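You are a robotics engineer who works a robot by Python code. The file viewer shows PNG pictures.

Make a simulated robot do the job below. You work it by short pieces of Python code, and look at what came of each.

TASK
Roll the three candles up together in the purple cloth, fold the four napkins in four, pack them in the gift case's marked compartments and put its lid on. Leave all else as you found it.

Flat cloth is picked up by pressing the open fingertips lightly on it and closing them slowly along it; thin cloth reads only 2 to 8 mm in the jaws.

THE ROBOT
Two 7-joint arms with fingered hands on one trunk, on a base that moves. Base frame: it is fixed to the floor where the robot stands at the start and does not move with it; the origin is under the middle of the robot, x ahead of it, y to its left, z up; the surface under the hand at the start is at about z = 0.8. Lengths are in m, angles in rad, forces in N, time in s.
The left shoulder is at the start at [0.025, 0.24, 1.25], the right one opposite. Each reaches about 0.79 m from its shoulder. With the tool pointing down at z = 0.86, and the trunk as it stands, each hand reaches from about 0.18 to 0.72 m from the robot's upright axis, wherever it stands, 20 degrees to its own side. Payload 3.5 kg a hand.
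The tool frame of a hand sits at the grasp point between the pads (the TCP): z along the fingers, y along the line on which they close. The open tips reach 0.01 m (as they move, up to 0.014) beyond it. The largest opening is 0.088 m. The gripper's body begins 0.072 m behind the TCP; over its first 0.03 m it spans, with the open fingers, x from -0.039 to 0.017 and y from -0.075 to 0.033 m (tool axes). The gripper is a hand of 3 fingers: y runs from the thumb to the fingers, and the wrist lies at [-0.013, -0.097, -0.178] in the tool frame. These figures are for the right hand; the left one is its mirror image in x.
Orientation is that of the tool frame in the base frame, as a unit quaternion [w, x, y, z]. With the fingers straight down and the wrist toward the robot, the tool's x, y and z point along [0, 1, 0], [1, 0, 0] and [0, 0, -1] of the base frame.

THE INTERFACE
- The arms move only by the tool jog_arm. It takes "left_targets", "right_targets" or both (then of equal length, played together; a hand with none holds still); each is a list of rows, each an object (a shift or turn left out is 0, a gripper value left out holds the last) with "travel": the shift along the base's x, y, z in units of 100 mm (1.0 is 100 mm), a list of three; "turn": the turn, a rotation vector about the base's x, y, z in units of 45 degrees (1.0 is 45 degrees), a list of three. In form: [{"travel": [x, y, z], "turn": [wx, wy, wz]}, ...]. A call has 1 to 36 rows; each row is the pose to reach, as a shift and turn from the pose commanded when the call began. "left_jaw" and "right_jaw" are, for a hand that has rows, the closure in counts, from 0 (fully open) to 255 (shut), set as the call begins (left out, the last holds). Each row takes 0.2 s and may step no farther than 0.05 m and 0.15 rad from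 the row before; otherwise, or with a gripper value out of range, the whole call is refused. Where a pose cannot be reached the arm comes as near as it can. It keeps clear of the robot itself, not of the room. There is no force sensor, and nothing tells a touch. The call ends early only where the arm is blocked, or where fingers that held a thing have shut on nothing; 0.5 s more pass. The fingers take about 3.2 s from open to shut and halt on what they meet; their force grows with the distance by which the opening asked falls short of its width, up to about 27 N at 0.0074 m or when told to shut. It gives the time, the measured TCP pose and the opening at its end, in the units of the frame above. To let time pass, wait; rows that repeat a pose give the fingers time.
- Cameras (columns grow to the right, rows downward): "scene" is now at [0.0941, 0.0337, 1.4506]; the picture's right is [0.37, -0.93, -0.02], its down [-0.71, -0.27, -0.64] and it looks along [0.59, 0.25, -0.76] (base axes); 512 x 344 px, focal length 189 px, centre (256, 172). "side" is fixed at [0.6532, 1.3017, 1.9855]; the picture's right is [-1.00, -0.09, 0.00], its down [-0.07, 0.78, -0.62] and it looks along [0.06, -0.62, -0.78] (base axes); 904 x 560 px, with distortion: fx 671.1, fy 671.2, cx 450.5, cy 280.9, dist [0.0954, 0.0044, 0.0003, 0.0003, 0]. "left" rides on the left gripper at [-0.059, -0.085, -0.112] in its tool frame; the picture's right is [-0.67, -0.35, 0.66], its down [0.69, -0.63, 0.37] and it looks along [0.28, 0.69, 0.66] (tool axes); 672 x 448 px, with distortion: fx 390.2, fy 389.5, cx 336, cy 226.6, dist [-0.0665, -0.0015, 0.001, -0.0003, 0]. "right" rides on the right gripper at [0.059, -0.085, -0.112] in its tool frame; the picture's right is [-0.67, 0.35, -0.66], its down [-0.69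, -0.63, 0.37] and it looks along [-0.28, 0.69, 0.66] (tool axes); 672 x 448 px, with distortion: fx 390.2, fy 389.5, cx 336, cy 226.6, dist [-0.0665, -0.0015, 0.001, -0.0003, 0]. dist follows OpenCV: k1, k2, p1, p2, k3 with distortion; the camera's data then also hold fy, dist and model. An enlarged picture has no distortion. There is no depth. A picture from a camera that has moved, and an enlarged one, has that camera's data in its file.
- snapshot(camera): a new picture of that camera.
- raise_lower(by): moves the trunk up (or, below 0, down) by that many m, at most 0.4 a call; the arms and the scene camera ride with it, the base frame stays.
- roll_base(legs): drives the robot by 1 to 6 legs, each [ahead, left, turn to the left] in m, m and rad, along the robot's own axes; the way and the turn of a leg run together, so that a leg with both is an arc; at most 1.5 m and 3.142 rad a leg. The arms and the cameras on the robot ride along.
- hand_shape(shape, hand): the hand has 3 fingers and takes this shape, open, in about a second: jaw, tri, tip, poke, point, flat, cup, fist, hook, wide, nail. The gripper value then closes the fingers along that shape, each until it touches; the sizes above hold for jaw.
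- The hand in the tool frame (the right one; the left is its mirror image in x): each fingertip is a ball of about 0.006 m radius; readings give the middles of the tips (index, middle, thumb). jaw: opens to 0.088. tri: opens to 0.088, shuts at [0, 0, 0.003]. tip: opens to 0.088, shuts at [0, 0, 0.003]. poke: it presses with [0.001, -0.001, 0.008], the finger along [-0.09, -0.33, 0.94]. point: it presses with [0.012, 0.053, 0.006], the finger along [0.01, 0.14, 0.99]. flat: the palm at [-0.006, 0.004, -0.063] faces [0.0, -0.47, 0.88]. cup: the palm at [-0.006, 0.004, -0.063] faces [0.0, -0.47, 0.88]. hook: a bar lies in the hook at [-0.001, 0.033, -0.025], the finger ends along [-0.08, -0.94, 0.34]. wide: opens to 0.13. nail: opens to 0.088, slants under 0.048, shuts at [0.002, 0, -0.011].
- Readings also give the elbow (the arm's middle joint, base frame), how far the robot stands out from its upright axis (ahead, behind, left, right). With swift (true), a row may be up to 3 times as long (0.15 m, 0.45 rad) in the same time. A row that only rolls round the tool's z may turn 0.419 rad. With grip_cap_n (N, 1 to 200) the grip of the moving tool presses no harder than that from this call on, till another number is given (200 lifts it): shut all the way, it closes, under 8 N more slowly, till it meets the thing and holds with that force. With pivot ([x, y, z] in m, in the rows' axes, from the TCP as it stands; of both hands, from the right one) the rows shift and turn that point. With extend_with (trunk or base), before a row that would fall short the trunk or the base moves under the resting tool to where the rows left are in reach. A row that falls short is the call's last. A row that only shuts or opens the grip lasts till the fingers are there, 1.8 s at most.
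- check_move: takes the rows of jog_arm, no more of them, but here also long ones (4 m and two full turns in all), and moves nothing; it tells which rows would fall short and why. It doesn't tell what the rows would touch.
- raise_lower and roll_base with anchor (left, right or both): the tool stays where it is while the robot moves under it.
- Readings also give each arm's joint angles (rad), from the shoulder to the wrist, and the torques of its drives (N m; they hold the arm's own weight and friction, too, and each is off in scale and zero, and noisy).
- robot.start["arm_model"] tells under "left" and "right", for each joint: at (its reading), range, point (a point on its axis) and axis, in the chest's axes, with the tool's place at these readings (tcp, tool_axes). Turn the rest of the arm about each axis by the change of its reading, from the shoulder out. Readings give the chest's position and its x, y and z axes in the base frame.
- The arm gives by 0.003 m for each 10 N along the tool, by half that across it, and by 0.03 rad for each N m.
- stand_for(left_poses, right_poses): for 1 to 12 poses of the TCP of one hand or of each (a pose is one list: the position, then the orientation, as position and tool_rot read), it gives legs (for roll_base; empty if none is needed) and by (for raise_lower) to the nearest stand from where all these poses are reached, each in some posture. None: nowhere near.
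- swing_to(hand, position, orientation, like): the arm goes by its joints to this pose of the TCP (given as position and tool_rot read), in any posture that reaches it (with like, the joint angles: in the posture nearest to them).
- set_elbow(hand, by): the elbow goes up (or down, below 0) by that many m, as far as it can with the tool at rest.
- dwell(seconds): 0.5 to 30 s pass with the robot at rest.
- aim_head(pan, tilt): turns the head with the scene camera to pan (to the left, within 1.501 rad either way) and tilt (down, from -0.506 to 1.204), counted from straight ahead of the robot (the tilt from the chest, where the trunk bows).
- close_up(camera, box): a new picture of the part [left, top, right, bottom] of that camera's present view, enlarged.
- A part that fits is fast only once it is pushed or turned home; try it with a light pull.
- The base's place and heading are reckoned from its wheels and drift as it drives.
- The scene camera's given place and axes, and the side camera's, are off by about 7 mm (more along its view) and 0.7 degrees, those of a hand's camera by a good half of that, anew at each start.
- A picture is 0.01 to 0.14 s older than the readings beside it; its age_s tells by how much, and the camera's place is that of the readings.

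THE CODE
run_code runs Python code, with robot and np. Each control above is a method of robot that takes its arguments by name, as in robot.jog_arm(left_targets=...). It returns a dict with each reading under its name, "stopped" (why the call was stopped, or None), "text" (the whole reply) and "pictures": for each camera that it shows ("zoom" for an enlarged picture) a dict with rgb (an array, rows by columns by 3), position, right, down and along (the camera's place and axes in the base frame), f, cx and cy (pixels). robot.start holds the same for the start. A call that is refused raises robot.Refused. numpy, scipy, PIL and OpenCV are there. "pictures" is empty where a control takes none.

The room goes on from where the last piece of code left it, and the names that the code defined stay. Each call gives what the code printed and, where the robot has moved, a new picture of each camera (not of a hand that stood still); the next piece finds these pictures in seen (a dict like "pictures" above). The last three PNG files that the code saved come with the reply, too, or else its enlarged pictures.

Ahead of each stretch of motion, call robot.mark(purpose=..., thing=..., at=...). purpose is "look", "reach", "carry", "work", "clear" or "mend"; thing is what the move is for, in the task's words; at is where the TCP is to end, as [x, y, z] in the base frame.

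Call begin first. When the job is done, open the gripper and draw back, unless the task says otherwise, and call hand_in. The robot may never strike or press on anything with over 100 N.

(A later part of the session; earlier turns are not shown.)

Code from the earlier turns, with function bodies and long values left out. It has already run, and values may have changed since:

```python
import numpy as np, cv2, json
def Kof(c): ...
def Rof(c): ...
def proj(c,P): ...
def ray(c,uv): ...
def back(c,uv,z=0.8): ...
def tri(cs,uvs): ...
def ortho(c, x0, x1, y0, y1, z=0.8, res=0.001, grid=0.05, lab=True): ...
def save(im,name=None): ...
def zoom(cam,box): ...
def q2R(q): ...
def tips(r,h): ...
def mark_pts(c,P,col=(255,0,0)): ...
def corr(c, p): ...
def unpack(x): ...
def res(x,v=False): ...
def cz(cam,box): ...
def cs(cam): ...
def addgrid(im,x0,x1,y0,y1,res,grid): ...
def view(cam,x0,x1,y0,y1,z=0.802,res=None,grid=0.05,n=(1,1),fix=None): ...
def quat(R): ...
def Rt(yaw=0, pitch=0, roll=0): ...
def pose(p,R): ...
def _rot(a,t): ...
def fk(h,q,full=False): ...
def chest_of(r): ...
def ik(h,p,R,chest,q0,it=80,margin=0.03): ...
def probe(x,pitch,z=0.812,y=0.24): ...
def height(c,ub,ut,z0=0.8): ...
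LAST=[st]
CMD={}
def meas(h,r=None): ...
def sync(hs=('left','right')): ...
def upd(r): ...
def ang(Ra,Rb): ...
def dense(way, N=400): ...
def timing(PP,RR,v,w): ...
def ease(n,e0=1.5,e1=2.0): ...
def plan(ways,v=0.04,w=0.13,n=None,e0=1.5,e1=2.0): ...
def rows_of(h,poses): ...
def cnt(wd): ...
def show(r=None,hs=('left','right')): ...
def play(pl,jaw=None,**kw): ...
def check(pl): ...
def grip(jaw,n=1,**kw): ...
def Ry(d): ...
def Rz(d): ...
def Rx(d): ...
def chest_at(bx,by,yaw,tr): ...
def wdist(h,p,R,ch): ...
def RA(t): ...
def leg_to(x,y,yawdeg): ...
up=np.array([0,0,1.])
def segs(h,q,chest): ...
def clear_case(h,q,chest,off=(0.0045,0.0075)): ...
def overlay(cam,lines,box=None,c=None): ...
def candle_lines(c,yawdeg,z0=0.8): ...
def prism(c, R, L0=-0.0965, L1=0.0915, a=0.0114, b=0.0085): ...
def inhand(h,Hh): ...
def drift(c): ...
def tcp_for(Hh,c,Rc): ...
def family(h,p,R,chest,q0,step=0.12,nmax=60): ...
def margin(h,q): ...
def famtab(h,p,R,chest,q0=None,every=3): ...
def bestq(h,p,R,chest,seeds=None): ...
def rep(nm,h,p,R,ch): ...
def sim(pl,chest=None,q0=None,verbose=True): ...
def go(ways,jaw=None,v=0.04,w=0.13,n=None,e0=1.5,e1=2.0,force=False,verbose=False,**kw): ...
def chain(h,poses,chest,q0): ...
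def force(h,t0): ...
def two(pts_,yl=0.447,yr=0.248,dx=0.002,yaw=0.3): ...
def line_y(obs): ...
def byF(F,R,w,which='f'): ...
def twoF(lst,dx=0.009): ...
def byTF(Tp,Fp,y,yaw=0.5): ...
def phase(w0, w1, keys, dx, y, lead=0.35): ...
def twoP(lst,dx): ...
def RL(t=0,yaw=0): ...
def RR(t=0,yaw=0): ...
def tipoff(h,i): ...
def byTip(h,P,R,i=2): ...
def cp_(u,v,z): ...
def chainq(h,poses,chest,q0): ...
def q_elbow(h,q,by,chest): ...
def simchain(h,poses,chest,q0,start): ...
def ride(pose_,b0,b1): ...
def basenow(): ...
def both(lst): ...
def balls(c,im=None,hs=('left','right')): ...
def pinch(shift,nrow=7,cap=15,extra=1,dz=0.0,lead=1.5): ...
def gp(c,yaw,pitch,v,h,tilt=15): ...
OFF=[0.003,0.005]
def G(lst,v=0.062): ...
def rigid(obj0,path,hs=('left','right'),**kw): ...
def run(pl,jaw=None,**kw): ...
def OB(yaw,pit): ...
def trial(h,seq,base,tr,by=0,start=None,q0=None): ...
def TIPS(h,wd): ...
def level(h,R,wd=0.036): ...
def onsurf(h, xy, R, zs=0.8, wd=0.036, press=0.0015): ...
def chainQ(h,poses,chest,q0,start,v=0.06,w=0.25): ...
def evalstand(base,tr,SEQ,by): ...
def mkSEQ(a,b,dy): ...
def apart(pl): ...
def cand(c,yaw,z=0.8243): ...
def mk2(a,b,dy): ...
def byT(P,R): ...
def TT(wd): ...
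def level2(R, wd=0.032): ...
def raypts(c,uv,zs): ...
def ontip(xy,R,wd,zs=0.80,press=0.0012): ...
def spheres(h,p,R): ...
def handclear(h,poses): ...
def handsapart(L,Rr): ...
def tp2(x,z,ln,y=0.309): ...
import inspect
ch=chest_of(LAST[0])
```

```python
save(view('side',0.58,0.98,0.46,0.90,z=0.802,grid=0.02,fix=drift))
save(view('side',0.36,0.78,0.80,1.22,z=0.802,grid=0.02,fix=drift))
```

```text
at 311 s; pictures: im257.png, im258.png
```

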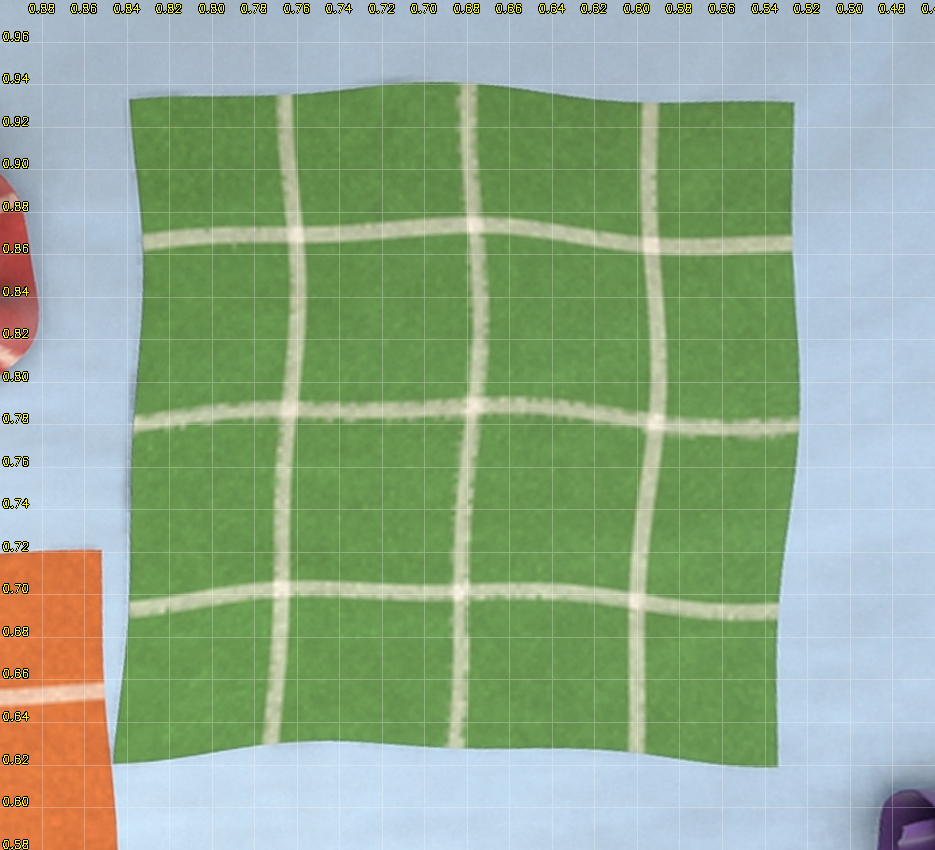

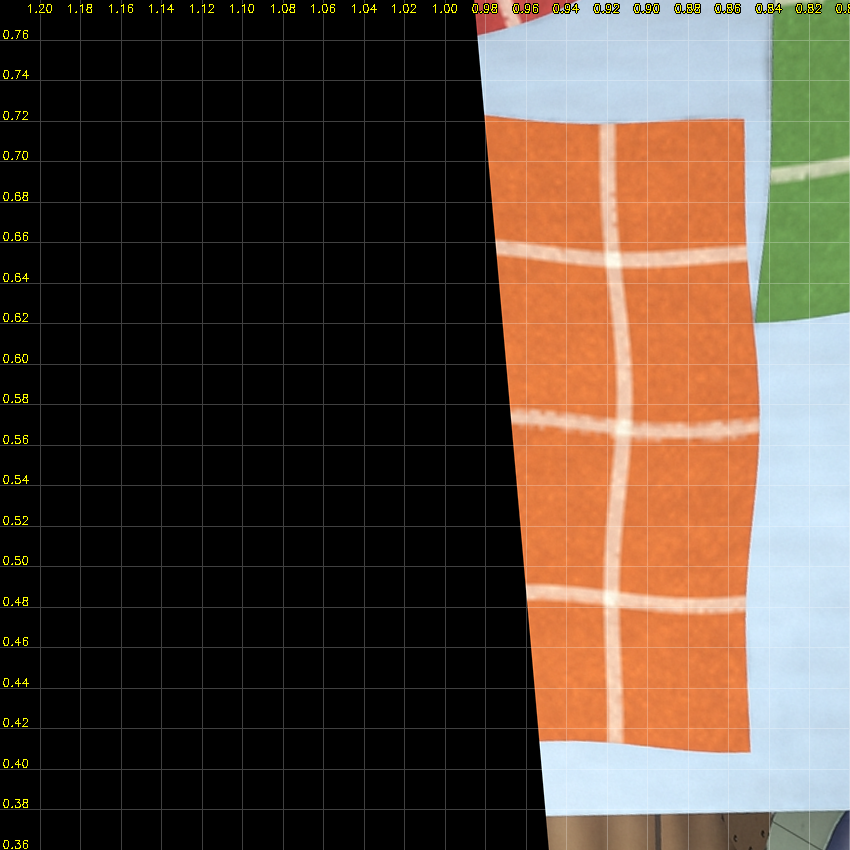

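```python
def seq_green(h):
    s=1 if h=='left' else -1; y=0.681+s*0.141; Rf=RL if h=='left' else RR
    R=Rt(0)
    A=[(np.array([0.775,y,0.86]),R),(np.array([0.775,y,0.81]),R)]
    B=[(np.array([0.775,y,0.89]),R),(np.array([0.76,y,0.97]),Rt(0,5))]
    C=[(np.array([0.70,y-0.008,0.93]),Rt(0,15)),(np.array([0.62,y-0.008,0.86]),Rt(0,25)),(np.array([0.57,y-0.008,0.825]),Rt(0,30))]
    return [A,B,C]
def seq2(h,far):
    Rf=RL if h=='left' else RR; x=0.70 if far==h else 0.575; t=-15 if far==h else -25
    return [[(np.array([x,0.673,0.87]),Rf(t)),(np.array([x,0.673,0.812]),Rf(t))],[(np.array([x,0.673,0.97]),Rf(t))]]
for bx in (0.08,0.10,0.12,0.135):
  for tr in (-0.09,-0.12,-0.15):
    for by in (0,-0.07):
        SEQ={h:seq_green(h)+seq2(h,'right') for h in ('left','right')}
        sc,o=evalstand((bx,0.675,0),tr,SEQ,{'left':0,'right':by})
        print(bx,tr,by,round(sc,2),o)
```

```text
0.08 -0.09 0 0.03 {'left': ['0.31(q4,0.15)', '0.60(q2,0.20)', '0.46(q4,0.12)', '0.45(q4,0.12)', '0.47(q4,0.19)'], 'right': ['0.28(q4,0.19)', '0.53(q4,0.20)', '0.45(q4,0.13)', '0.03(q3,0.14)', '0.03(q3,0.20)']}
0.08 -0.09 -0.07 0.22 {'left': ['0.31(q4,0.15)', '0.60(q2,0.20)', '0.46(q4,0.12)', '0.45(q4,0.12)', '0.47(q4,0.19)'], 'right': ['0.29(q4,0.19)', '0.59(q2,0.20)', '0.47(q4,0.13)', '0.22(q4,0.14)', '0.42(q5,0.20)']}
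0.08 -0.12 0 0.03 {'left': ['0.23(q4,0.13)', '0.65(q2,0.16)', '0.33(q4,0.10)', '0.34(q4,0.12)', '0.53(q4,0.18)'], 'right': ['0.19(q4,0.19)', '0.59(q2,0.20)', '0.33(q4,0.13)', '0.03(q3,0.14)', '0.03(q3,0.20)']}
0.08 -0.12 -0.07 0.21 {'left': ['0.23(q4,0.13)', '0.65(q2,0.16)', '0.33(q4,0.10)', '0.34(q4,0.12)', '0.53(q4,0.18)'], 'right': ['0.21(q4,0.19)', '0.66(q2,0.20)', '0.34(q4,0.12)', '0.27(q4,0.13)', '0.41(q5,0.20)']}
0.08 -0.15 0 0.03 {'left': ['0.16(q4,0.10)', '0.51(q2,0.13)', '0.13(q4,0.07)', '0.24(q4,0.09)', '0.51(q4,0.16)'], 'right': ['0.12(q4,0.19)', '0.63(q2,0.20)', '0.21(q4,0.13)', '0.03(q3,0.14)', '0.03(q3,0.20)']}
0.08 -0.15 -0.07 0.13 {'left': ['0.16(q4,0.10)', '0.51(q2,0.13)', '0.13(q4,0.07)', '0.24(q4,0.09)', '0.51(q4,0.16)'], 'right': ['0.14(q4,0.17)', '0.72(q2,0.18)', '0.22(q4,0.12)', '0.25(q4,0.12)', '0.42(q5,0.20)']}
0.1 -0.09 0 0.03 {'left': ['0.31(q4,0.15)', '0.60(q2,0.18)', '0.43(q4,0.12)', '0.40(q4,0.12)', '0.49(q4,0.19)'], 'right': ['0.28(q4,0.19)', '0.57(q2,0.20)', '0.40(q4,0.13)', '0.03(q3,0.14)', '0.03(q3,0.20)']}
0.1 -0.09 -0.07 0.2 {'left': ['0.31(q4,0.15)', '0.60(q2,0.18)', '0.43(q4,0.12)', '0.40(q4,0.12)', '0.49(q4,0.19)'], 'right': ['0.29(q4,0.19)', '0.63(q2,0.20)', '0.41(q4,0.13)', '0.20(q4,0.14)', '0.37(q5,0.20)']}
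0.1 -0.12 0 0.03 {'left': ['0.22(q4,0.12)', '0.59(q2,0.14)', '0.27(q4,0.09)', '0.28(q4,0.11)', '0.48(q4,0.18)'], 'right': ['0.19(q4,0.19)', '0.62(q2,0.20)', '0.27(q4,0.13)', '0.03(q3,0.14)', '0.03(q3,0.20)']}
0.1 -0.12 -0.07 0.21 {'left': ['0.22(q4,0.12)', '0.59(q2,0.14)', '0.27(q4,0.09)', '0.28(q4,0.11)', '0.48(q4,0.18)'], 'right': ['0.21(q4,0.18)', '0.70(q2,0.19)', '0.28(q4,0.12)', '0.25(q4,0.13)', '0.37(q5,0.20)']}
0.1 -0.15 0 0.03 {'left': ['0.16(q4,0.10)', '0.42(q2,0.12)', '0.07(q4,0.06)', '0.17(q4,0.08)', '0.44(q4,0.16)'], 'right': ['0.12(q4,0.19)', '0.66(q4,0.20)', '0.15(q4,0.13)', '0.03(q3,0.14)', '0.03(q3,0.20)']}
0.1 -0.15 -0.07 0.07 {'left': ['0.16(q4,0.10)', '0.42(q2,0.12)', '0.07(q4,0.06)', '0.17(q4,0.08)', '0.44(q4,0.16)'], 'right': ['0.14(q4,0.17)', '0.75(q2,0.17)', '0.16(q4,0.11)', '0.19(q4,0.12)', '0.39(q5,0.20)']}
0.12 -0.09 0 0.03 {'left': ['0.30(q4,0.14)', '0.59(q2,0.16)', '0.37(q4,0.12)', '0.34(q4,0.12)', '0.46(q4,0.19)'], 'right': ['0.27(q4,0.19)', '0.60(q2,0.20)', '0.34(q4,0.13)', '0.03(q3,0.14)', '0.03(q3,0.20)']}
0.12 -0.09 -0.07 0.18 {'left': ['0.30(q4,0.14)', '0.59(q2,0.16)', '0.37(q4,0.12)', '0.34(q4,0.12)', '0.46(q4,0.19)'], 'right': ['0.29(q4,0.19)', '0.67(q2,0.20)', '0.35(q4,0.13)', '0.18(q4,0.14)', '0.33(q5,0.20)']}
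0.12 -0.12 0 0.03 {'left': ['0.22(q4,0.12)', '0.50(q2,0.13)', '0.22(q4,0.08)', '0.22(q4,0.10)', '0.40(q4,0.18)'], 'right': ['0.19(q4,0.19)', '0.65(q4,0.20)', '0.21(q4,0.13)', '0.03(q3,0.14)', '0.03(q3,0.20)']}
0.12 -0.12 -0.07 0.2 {'left': ['0.22(q4,0.12)', '0.50(q2,0.13)', '0.22(q4,0.08)', '0.22(q4,0.10)', '0.40(q4,0.18)'], 'right': ['0.20(q4,0.17)', '0.73(q2,0.18)', '0.22(q4,0.12)', '0.24(q4,0.13)', '0.34(q5,0.20)']}
0.12 -0.15 0 0.02 {'left': ['0.15(q4,0.10)', '0.35(q6,0.10)', '0.02(q4,0.05)', '0.11(q4,0.07)', '0.36(q4,0.16)'], 'right': ['0.12(q4,0.19)', '0.69(q4,0.20)', '0.09(q4,0.13)', '0.03(q3,0.14)', '0.03(q3,0.20)']}
0.12 -0.15 -0.07 0.02 {'left': ['0.15(q4,0.10)', '0.35(q6,0.10)', '0.02(q4,0.05)', '0.11(q4,0.07)', '0.36(q4,0.16)'], 'right': ['0.14(q4,0.16)', '0.73(q4,0.17)', '0.10(q4,0.11)', '0.13(q4,0.11)', '0.35(q5,0.20)']}
0.135 -0.09 0 0.01 {'left': ['0.30(q4,0.14)', '0.57(q2,0.15)', '0.33(q4,0.11)', '0.30(q4,0.12)', '0.40(q4,0.19)'], 'right': ['0.27(q4,0.19)', '0.63(q4,0.20)', '0.30(q4,0.13)', '0.01(q3,0.14)', '0.03(q3,0.20)']}
0.135 -0.09 -0.07 0.2 {'left': ['0.30(q4,0.14)', '0.57(q2,0.15)', '0.33(q4,0.11)', '0.30(q4,0.12)', '0.40(q4,0.19)'], 'right': ['0.28(q4,0.19)', '0.70(q2,0.19)', '0.31(q4,0.13)', '0.20(q4,0.13)', '0.30(q5,0.20)']}
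0.135 -0.12 0 0.03 {'left': ['0.22(q4,0.12)', '0.44(q2,0.12)', '0.17(q4,0.07)', '0.18(q4,0.10)', '0.35(q4,0.17)'], 'right': ['0.19(q4,0.19)', '0.67(q4,0.20)', '0.17(q4,0.13)', '0.03(q3,0.14)', '0.03(q3,0.20)']}
0.135 -0.12 -0.07 0.17 {'left': ['0.22(q4,0.12)', '0.44(q2,0.12)', '0.17(q4,0.07)', '0.18(q4,0.10)', '0.35(q4,0.17)'], 'right': ['0.20(q4,0.17)', '0.76(q4,0.17)', '0.18(q4,0.12)', '0.20(q4,0.12)', '0.31(q5,0.20)']}
0.135 -0.15 0 -0.01 {'left': ['0.15(q4,0.09)', '0.30(q6,0.10)', '-0.01(q4,0.04)', '0.07(q4,0.06)', '0.31(q4,0.15)'], 'right': ['0.12(q4,0.19)', '0.70(q4,0.20)', '0.06(q4,0.13)', '0.03(q3,0.14)', '0.03(q3,0.20)']}
0.135 -0.15 -0.07 -0.01 {'left': ['0.15(q4,0.09)', '0.30(q6,0.10)', '-0.01(q4,0.04)', '0.07(q4,0.06)', '0.31(q4,0.15)'], 'right': ['0.13(q4,0.16)', '0.70(q4,0.16)', '0.06(q4,0.10)', '0.09(q4,0.11)', '0.33(q5,0.20)']}
at 311 s; pictures: none, as the robot has not moved
```

```python
robot.mark(purpose='reach',thing='green napkin',at=[0.775,0.822,0.835])
upd(robot.roll_base(legs=[leg_to(0.085,0.675,0)])); sync()
upd(robot.set_elbow(hand='right',by=-0.07)); sync()
show()
save(view('scene',0.56,0.98,0.44,0.92,z=0.802,grid=0.02))
```

```text
left p [0.5326 0.7846 0.9152] err mm [0. 0. 0.] ang 0.0 w 0.0245 elb [0.277, 1.073, 0.935] q [0.49, 0.641, -0.438, 2.274, 1.166, -1.531, -0.211]
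right p [0.5345 0.5393 0.9156] err mm [0. 0. 0.] ang 0.0 w 0.0256 elb [0.3, 0.201, 1.048] q [0.719, 1.087, -0.775, 2.299, 1.063, -1.079, -0.014]
t 314.1 base [0.0863, 0.6721, -0.005] chest [0.0979, 0.6769, 1.1602] [0.9917, -0.0019, -0.1286] trunk [-0.237, 0.217]
at 314 s; pictures: scene, right, left, side, im259.png
```

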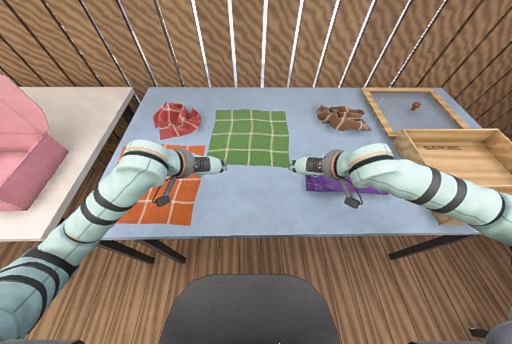

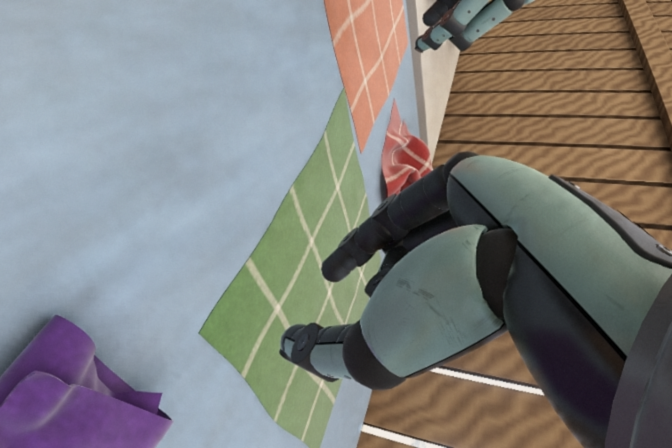

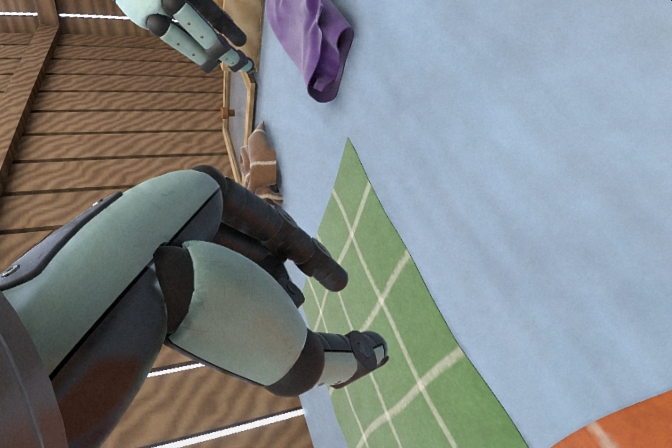

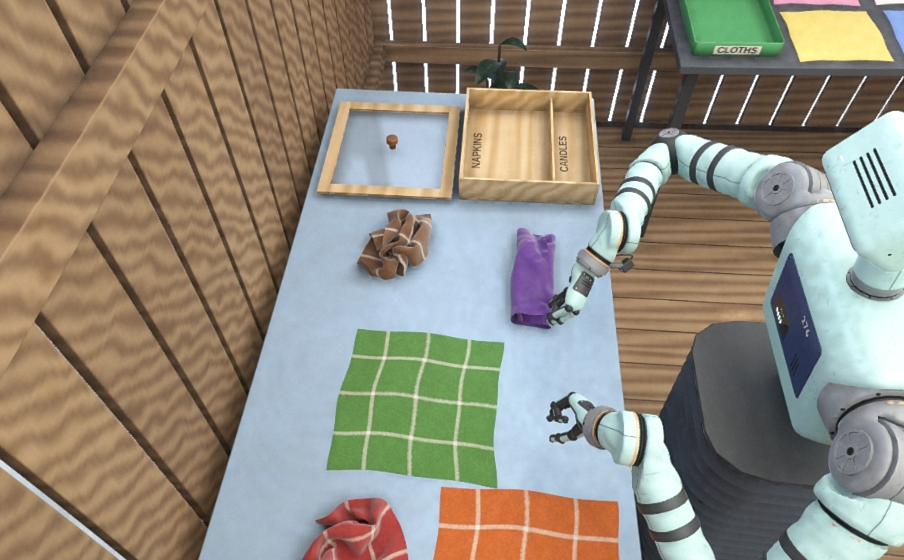

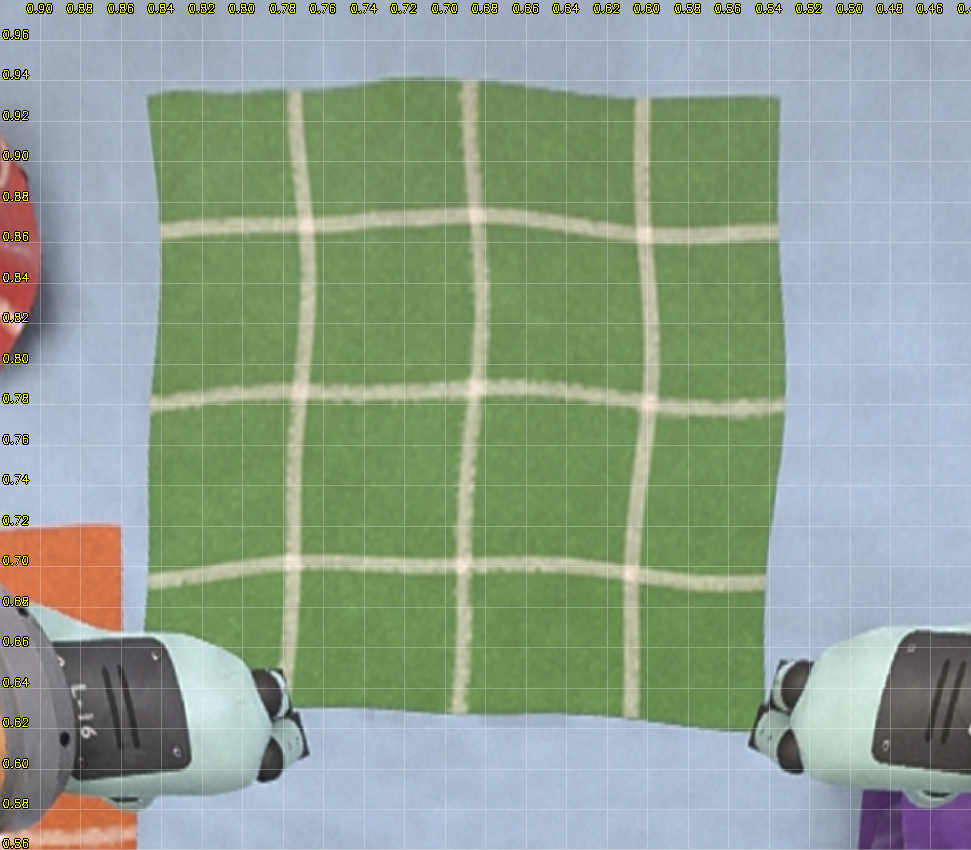

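```python
OFF[0]=0.003; OFF[1]=0.013
WD=0.032
Rp=level2(Rt(0),WD)
PL=ontip((0.7765,0.829),Rp,WD,press=0.0014)[0]; PR=ontip((0.7755,0.548),Rp,WD,press=0.0014)[0]
robot.mark(purpose='reach',thing='green napkin',at=list(map(float,PL)))
go({'left':[(PL+[-0.03,0,0.07],Rp),(PL+up*0.022,Rp)],'right':[(PR+[-0.03,0,0.07],Rp),(PR+up*0.022,Rp)]},jaw={'left':WD,'right':WD},verbose=True)
show()
def tipmarks(h,z=0.801):
    T=tips(LAST[0],h); return [np.r_[T[0][:2],z],np.r_[T[2][:2],z]]
for h in ('left','right'): print(tips(LAST[0],h)); save(overlay(h,tipmarks(h)))
```

```text
left OK rows 15 worst 0.0002 q [ 1.01  0.23 -0.25  0.92  0.57 -1.29  0.74] elbow [0.404 0.926 0.993] arm to case/table [0.731 0.14 ] limit 4 0.26 step 0.19
right OK rows 15 worst 0.0002 q [ 1.12  0.35 -0.68  0.89  0.81 -1.21  0.97] elbow [0.42  0.407 1.023] arm to case/table [0.207 0.202] limit 4 0.24 step 0.19
arms apart 0.163
left p [0.777  0.8282 0.8301] err mm [-0.1 -0.8 -0.6] ang 0.1 w 0.0302 elb [0.401, 0.928, 0.991] q [1.0, 0.23, -0.25, 0.953, 0.571, -1.307, 0.754]
right p [0.7765 0.5485 0.8304] err mm [ 0.4  0.5 -0.3] ang 0.2 w 0.0317 elb [0.418, 0.406, 1.023] q [1.114, 0.36, -0.67, 0.922, 0.803, -1.227, 0.984]
t 318.2 base [0.0863, 0.6721, -0.005] chest [0.0996, 0.6771, 1.1608] [0.9916, -0.0019, -0.1295] trunk [-0.237, 0.217]
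[[0.7984 0.8284 0.8279]
 [0.774  0.8348 0.8693]
 [0.754  0.8285 0.8266]]
[[0.7981 0.5474 0.8275]
 [0.773  0.5413 0.8696]
 [0.7533 0.5487 0.8262]]
at 318 s; pictures: scene, right, left, side, im260.png, im261.png
```

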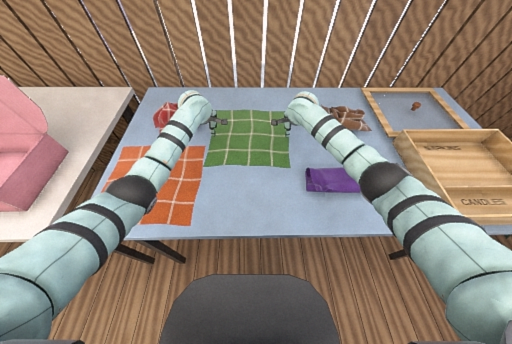

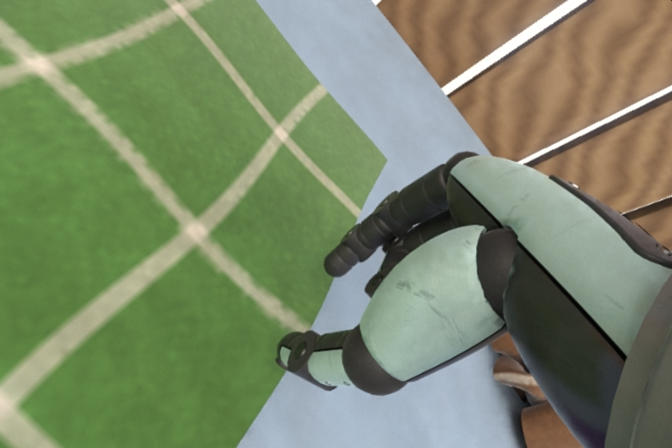

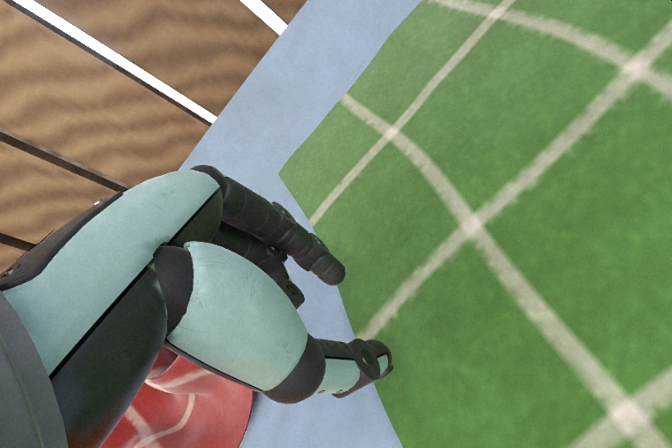

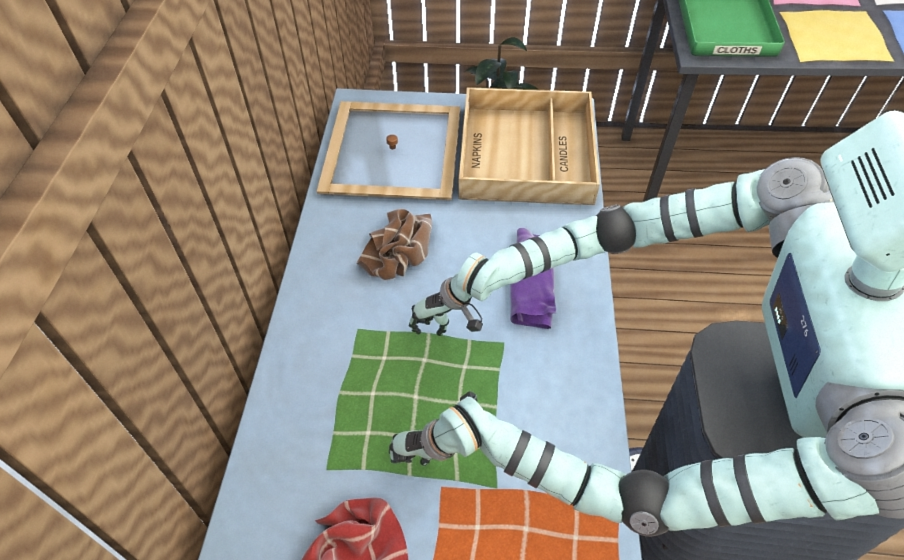

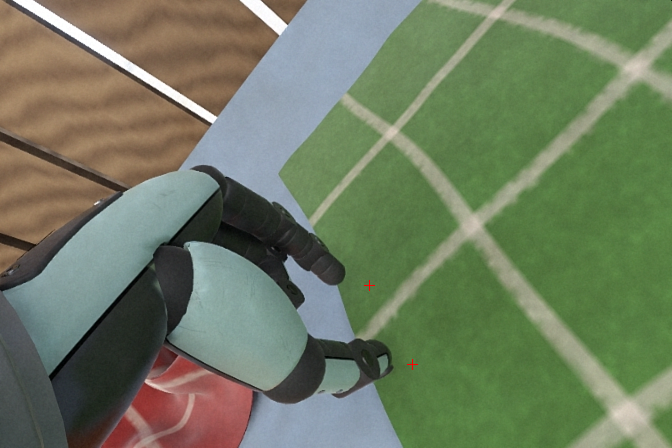

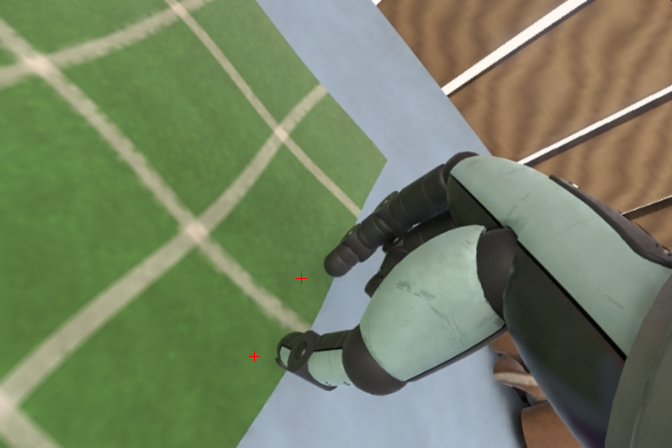

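```python
robot.mark(purpose='reach',thing='green napkin',at=list(map(float,PL)))
t0={h:np.array(LAST[0][h+'_joint torques']) for h in ('left','right')}
go({'left':[(PL+up*0.0004,Rp)],'right':[(PR+up*0.0003,Rp)]},v=0.012)
for h in t0: print(h,force(h,t0[h]).round(1),tips(LAST[0],h)[[0,2]])
pinch({'left':np.zeros(3),'right':np.zeros(3)},nrow=6,extra=1)
show()
for h in t0: print(tips(LAST[0],h)[[0,2]])
```

```text
left [-2.4  0.6  4. ] [[0.7983 0.8282 0.8084]
 [0.7539 0.8285 0.8071]]
right [-3.1 -2.8  5.3] [[0.7977 0.5475 0.8079]
 [0.7541 0.5474 0.8092]]
left p [0.7769 0.8283 0.8092] err mm [-0.2 -0.7  0.1] ang 0.3 w 0.0 elb [0.4, 0.925, 0.99] q [1.0, 0.222, -0.271, 0.881, 0.543, -1.218, 0.73]
right p [0.7763 0.5492 0.8114] err mm [0.2 1.2 2.4] ang 0.2 w 0.0 elb [0.4171, 0.413, 1.019] q [1.108, 0.333, -0.684, 0.853, 0.775, -1.152, 0.956]
t 325.8 base [0.0863, 0.6721, -0.005] chest [0.0981, 0.6774, 1.1609] [0.9917, -0.0019, -0.1282] trunk [-0.237, 0.217]
[[0.7686 0.8254 0.8104]
 [0.7811 0.8343 0.808 ]]
[[0.7796 0.5508 0.808 ]
 [0.7685 0.5491 0.8085]]
at 326 s; pictures: scene, right, left, side
```

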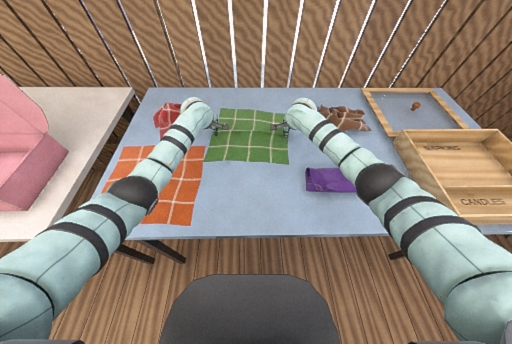

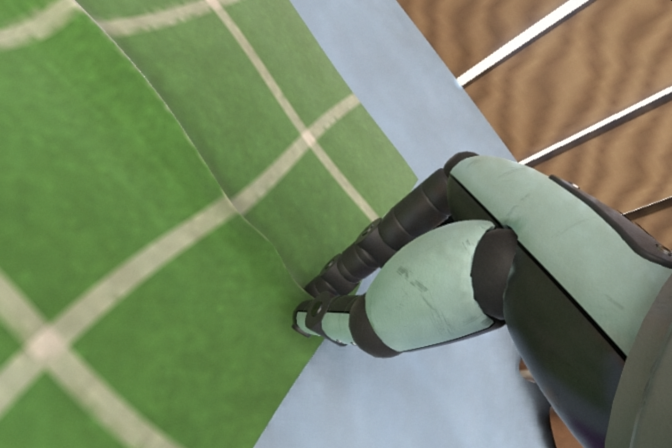

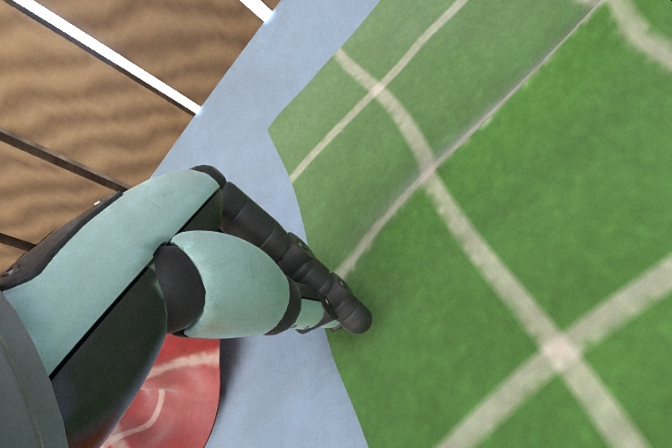

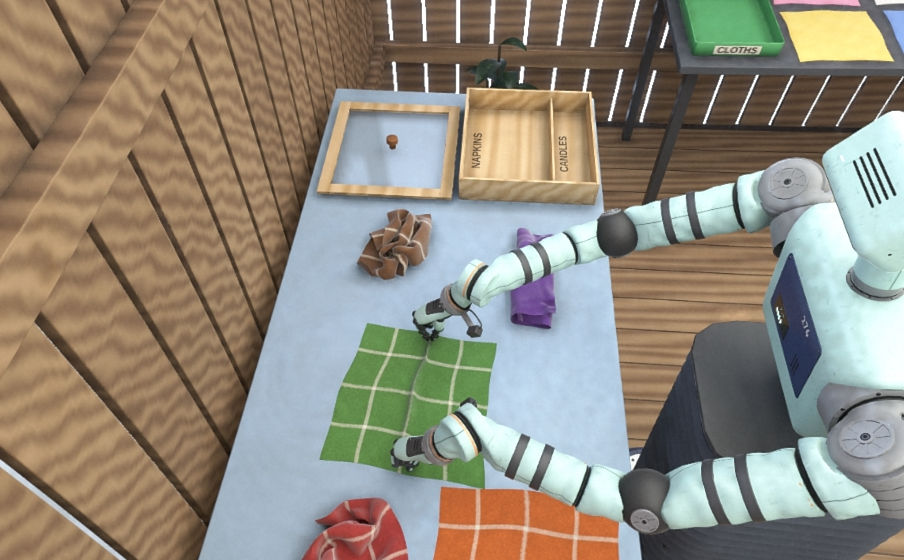

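```python
save(cz('left',[220,200,460,380])['rgb'])
save(cz('side',[310,310,510,500])['rgb'])
save(view('scene',0.56,0.98,0.44,0.92,z=0.802,grid=0.02))
print(LAST[0]['left_fingertips'],LAST[0]['right_fingertips'])
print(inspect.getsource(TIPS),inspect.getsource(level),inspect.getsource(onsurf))
```

```text
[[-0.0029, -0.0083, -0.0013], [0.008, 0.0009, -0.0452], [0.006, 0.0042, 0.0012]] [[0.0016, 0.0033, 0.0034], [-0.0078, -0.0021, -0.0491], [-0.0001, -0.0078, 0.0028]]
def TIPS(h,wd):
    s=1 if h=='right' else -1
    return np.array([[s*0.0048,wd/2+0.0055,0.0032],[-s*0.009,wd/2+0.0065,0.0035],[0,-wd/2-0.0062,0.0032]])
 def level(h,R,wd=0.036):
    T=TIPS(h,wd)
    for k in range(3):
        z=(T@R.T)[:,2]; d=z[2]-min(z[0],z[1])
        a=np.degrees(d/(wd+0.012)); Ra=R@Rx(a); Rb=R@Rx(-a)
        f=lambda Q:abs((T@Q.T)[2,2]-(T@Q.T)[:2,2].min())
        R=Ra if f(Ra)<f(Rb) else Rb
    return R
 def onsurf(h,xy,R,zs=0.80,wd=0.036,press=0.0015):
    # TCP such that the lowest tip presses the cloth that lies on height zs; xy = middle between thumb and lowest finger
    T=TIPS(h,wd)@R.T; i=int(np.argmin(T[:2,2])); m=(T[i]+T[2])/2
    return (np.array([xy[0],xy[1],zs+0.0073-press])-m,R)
at 328 s; pictures: im262.png, im263.png, im264.png
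```

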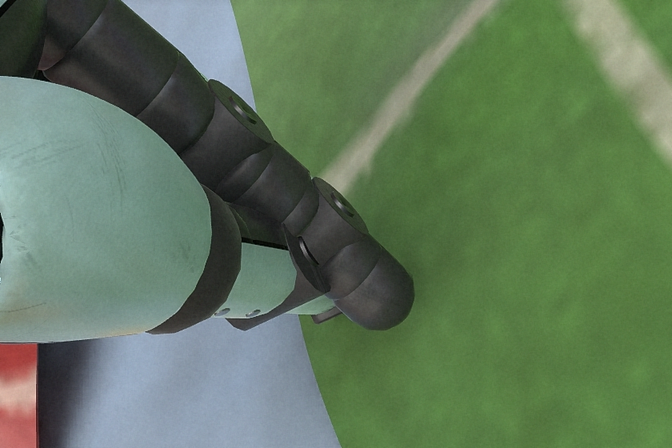

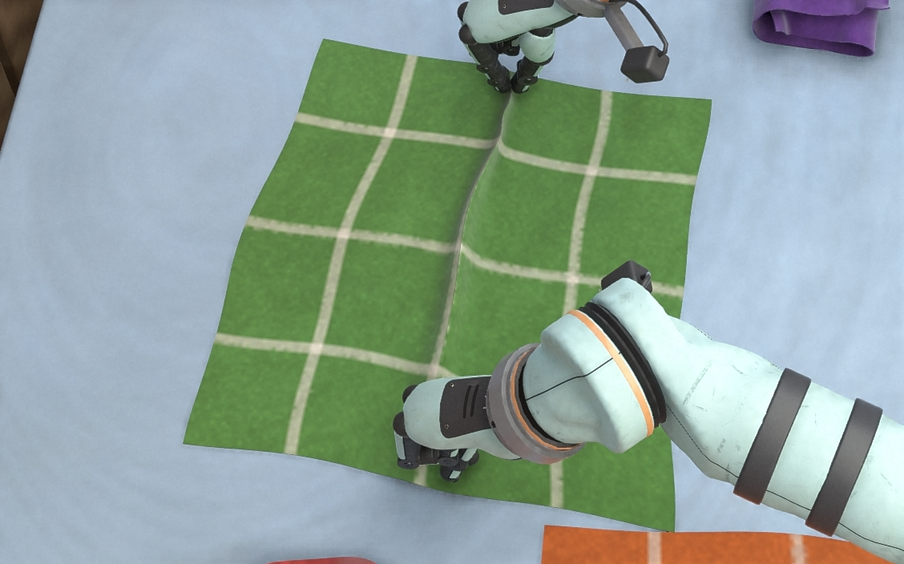

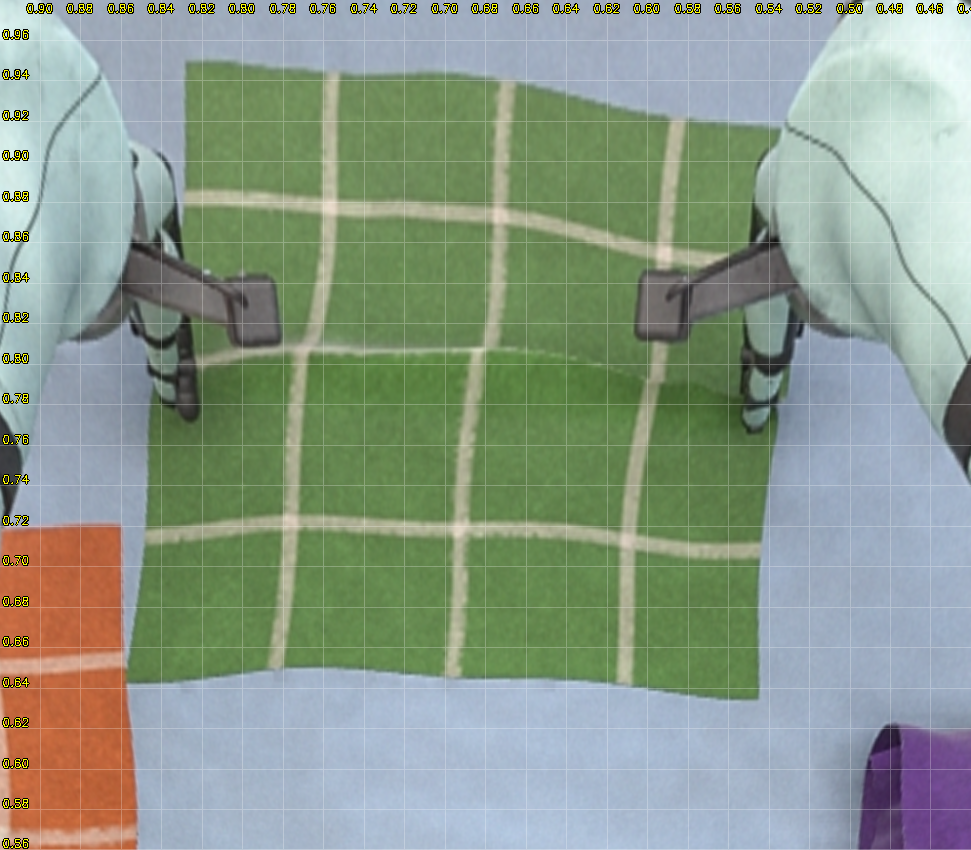

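```python
RpL=level2(Rt(0),WD); RpL=Ry(1.6)@RpL
print((TT(WD)@RpL.T))
PL=ontip((0.7945,0.8215),RpL,WD,press=0.0024)[0]
robot.mark(purpose='mend',thing='green napkin',at=list(map(float,PL)))
p0=CMD['left'][0]
go({'left':[(p0+up*0.014,Rp)]},v=0.02)
go({'left':[(PL+up*0.014,RpL)]},jaw={'left':WD},n=5)
print(tips(LAST[0],'left')[[0,2]],LAST[0]['left_grip_width'])
save(overlay('left',tipmarks('left')))
```

```text
[[ 0.0209  0.     -0.0033]
 [-0.0222  0.     -0.0021]]
[[0.8179 0.8209 0.8189]
 [0.7724 0.8211 0.8192]] 0.0328
at 331 s; pictures: scene, left, side, im265.png
```

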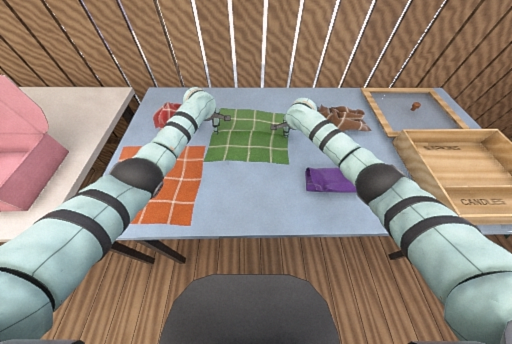

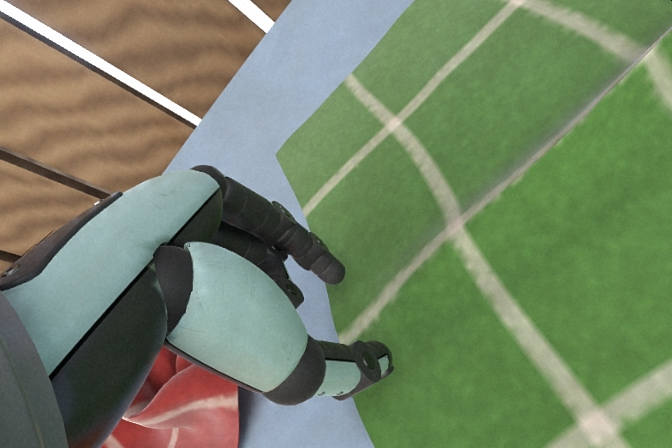

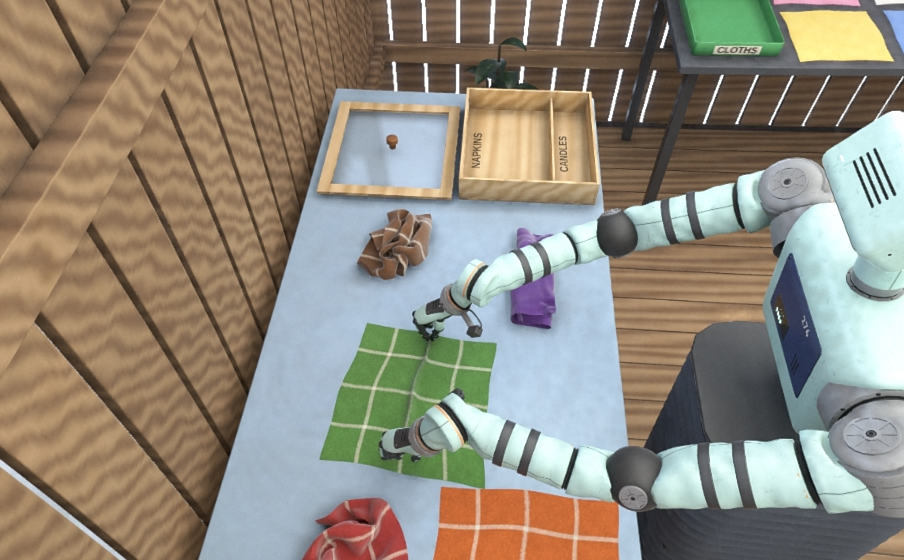

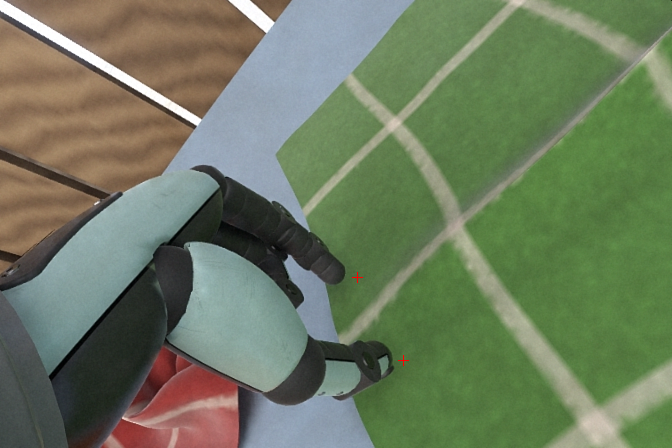

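```python
t0={h:np.array(LAST[0][h+'_joint torques']) for h in ('left','right')}
go({'left':[(PL,RpL)]},v=0.012)
print(force('left',t0['left']).round(1),tips(LAST[0],'left')[[0,2]])
pinch({'left':np.zeros(3)},nrow=6,extra=1)
show()
print(tips(LAST[0],'left')[[0,2]])
```

```text
[ 0.5 -0.2  4.1] [[0.8169 0.8205 0.8069]
 [0.7721 0.8206 0.807 ]]
left p [0.7952 0.8197 0.8105] err mm [ 0.1 -1.8  2.9] ang 0.2 w 0.0 elb [0.422, 0.903, 1.026] q [1.148, 0.188, -0.271, 0.606, 0.555, -1.105, 0.656]
right p [0.7761 0.5491 0.8114] err mm [0.  1.1 2.4] ang 0.2 w 0.0 elb [0.417, 0.414, 1.019] q [1.11, 0.333, -0.686, 0.85, 0.773, -1.148, 0.955]
t 335.5 base [0.0863, 0.6721, -0.005] chest [0.0975, 0.6769, 1.1609] [0.9918, -0.0018, -0.1276] trunk [-0.237, 0.217]
[[0.7976 0.8198 0.8064]
 [0.7887 0.8218 0.8069]]
at 336 s; pictures: scene, left, side
```

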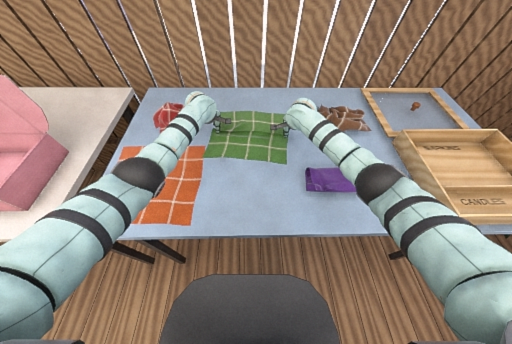

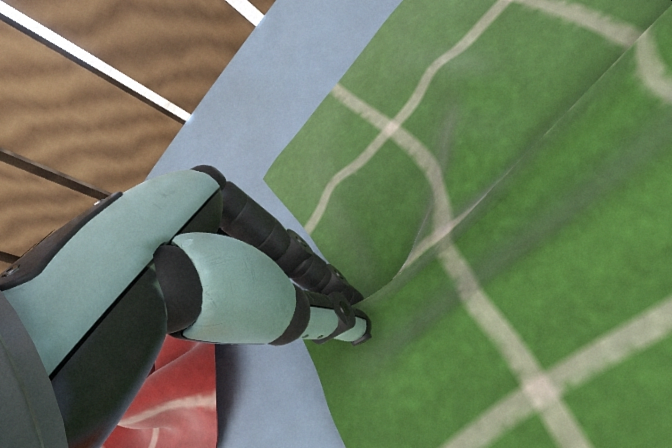

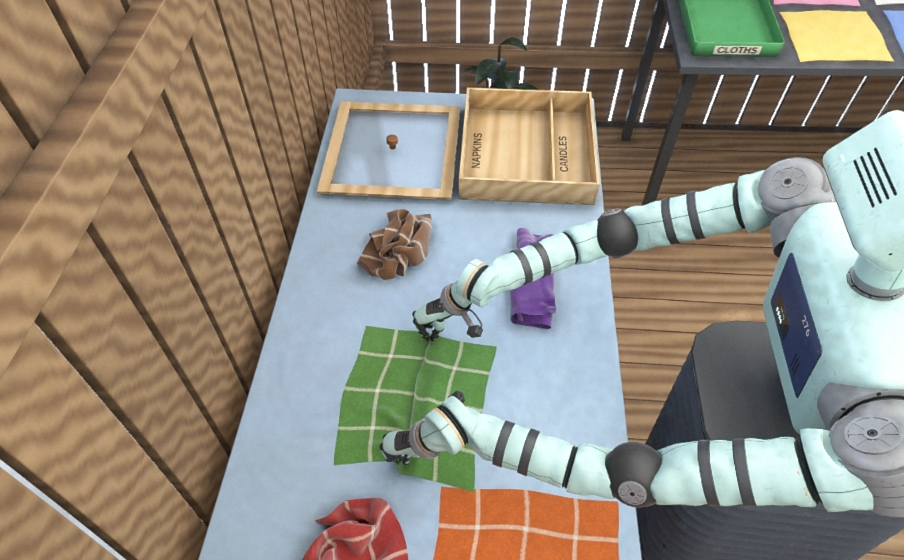

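```python
robot.mark(purpose='work',thing='green napkin',at=[0.765,0.817,0.968])
go({'left':[((0.785,0.821,0.88),Rt(0,0)),((0.765,0.817,0.968),Rt(0,5))],'right':[((0.777,0.548,0.88),Rt(0,0)),((0.765,0.543,0.968),Rt(0,5))]},v=0.035)
show()
save(cz('side',[310,290,510,500])['rgb'])
save(cz('scene',[170,60,330,190])['rgb'])
```

```text
left p [0.7655 0.8165 0.9682] err mm [ 0.5 -0.5  0.2] ang 0.4 w 0.0 elb [0.413, 0.924, 1.009] q [1.068, 0.227, -0.133, 1.292, 0.688, -1.759, 0.901]
right p [0.7655 0.5438 0.9683] err mm [0.5 0.8 0.3] ang 0.2 w 0.0 elb [0.426, 0.373, 1.052] q [1.166, 0.483, -0.55, 1.29, 0.967, -1.63, 1.152]
t 337.4 base [0.0863, 0.6721, -0.005] chest [0.0999, 0.6771, 1.1606] [0.9915, -0.0018, -0.13] trunk [-0.237, 0.217]
at 338 s; pictures: scene, right, left, side, im266.png, im267.png
```

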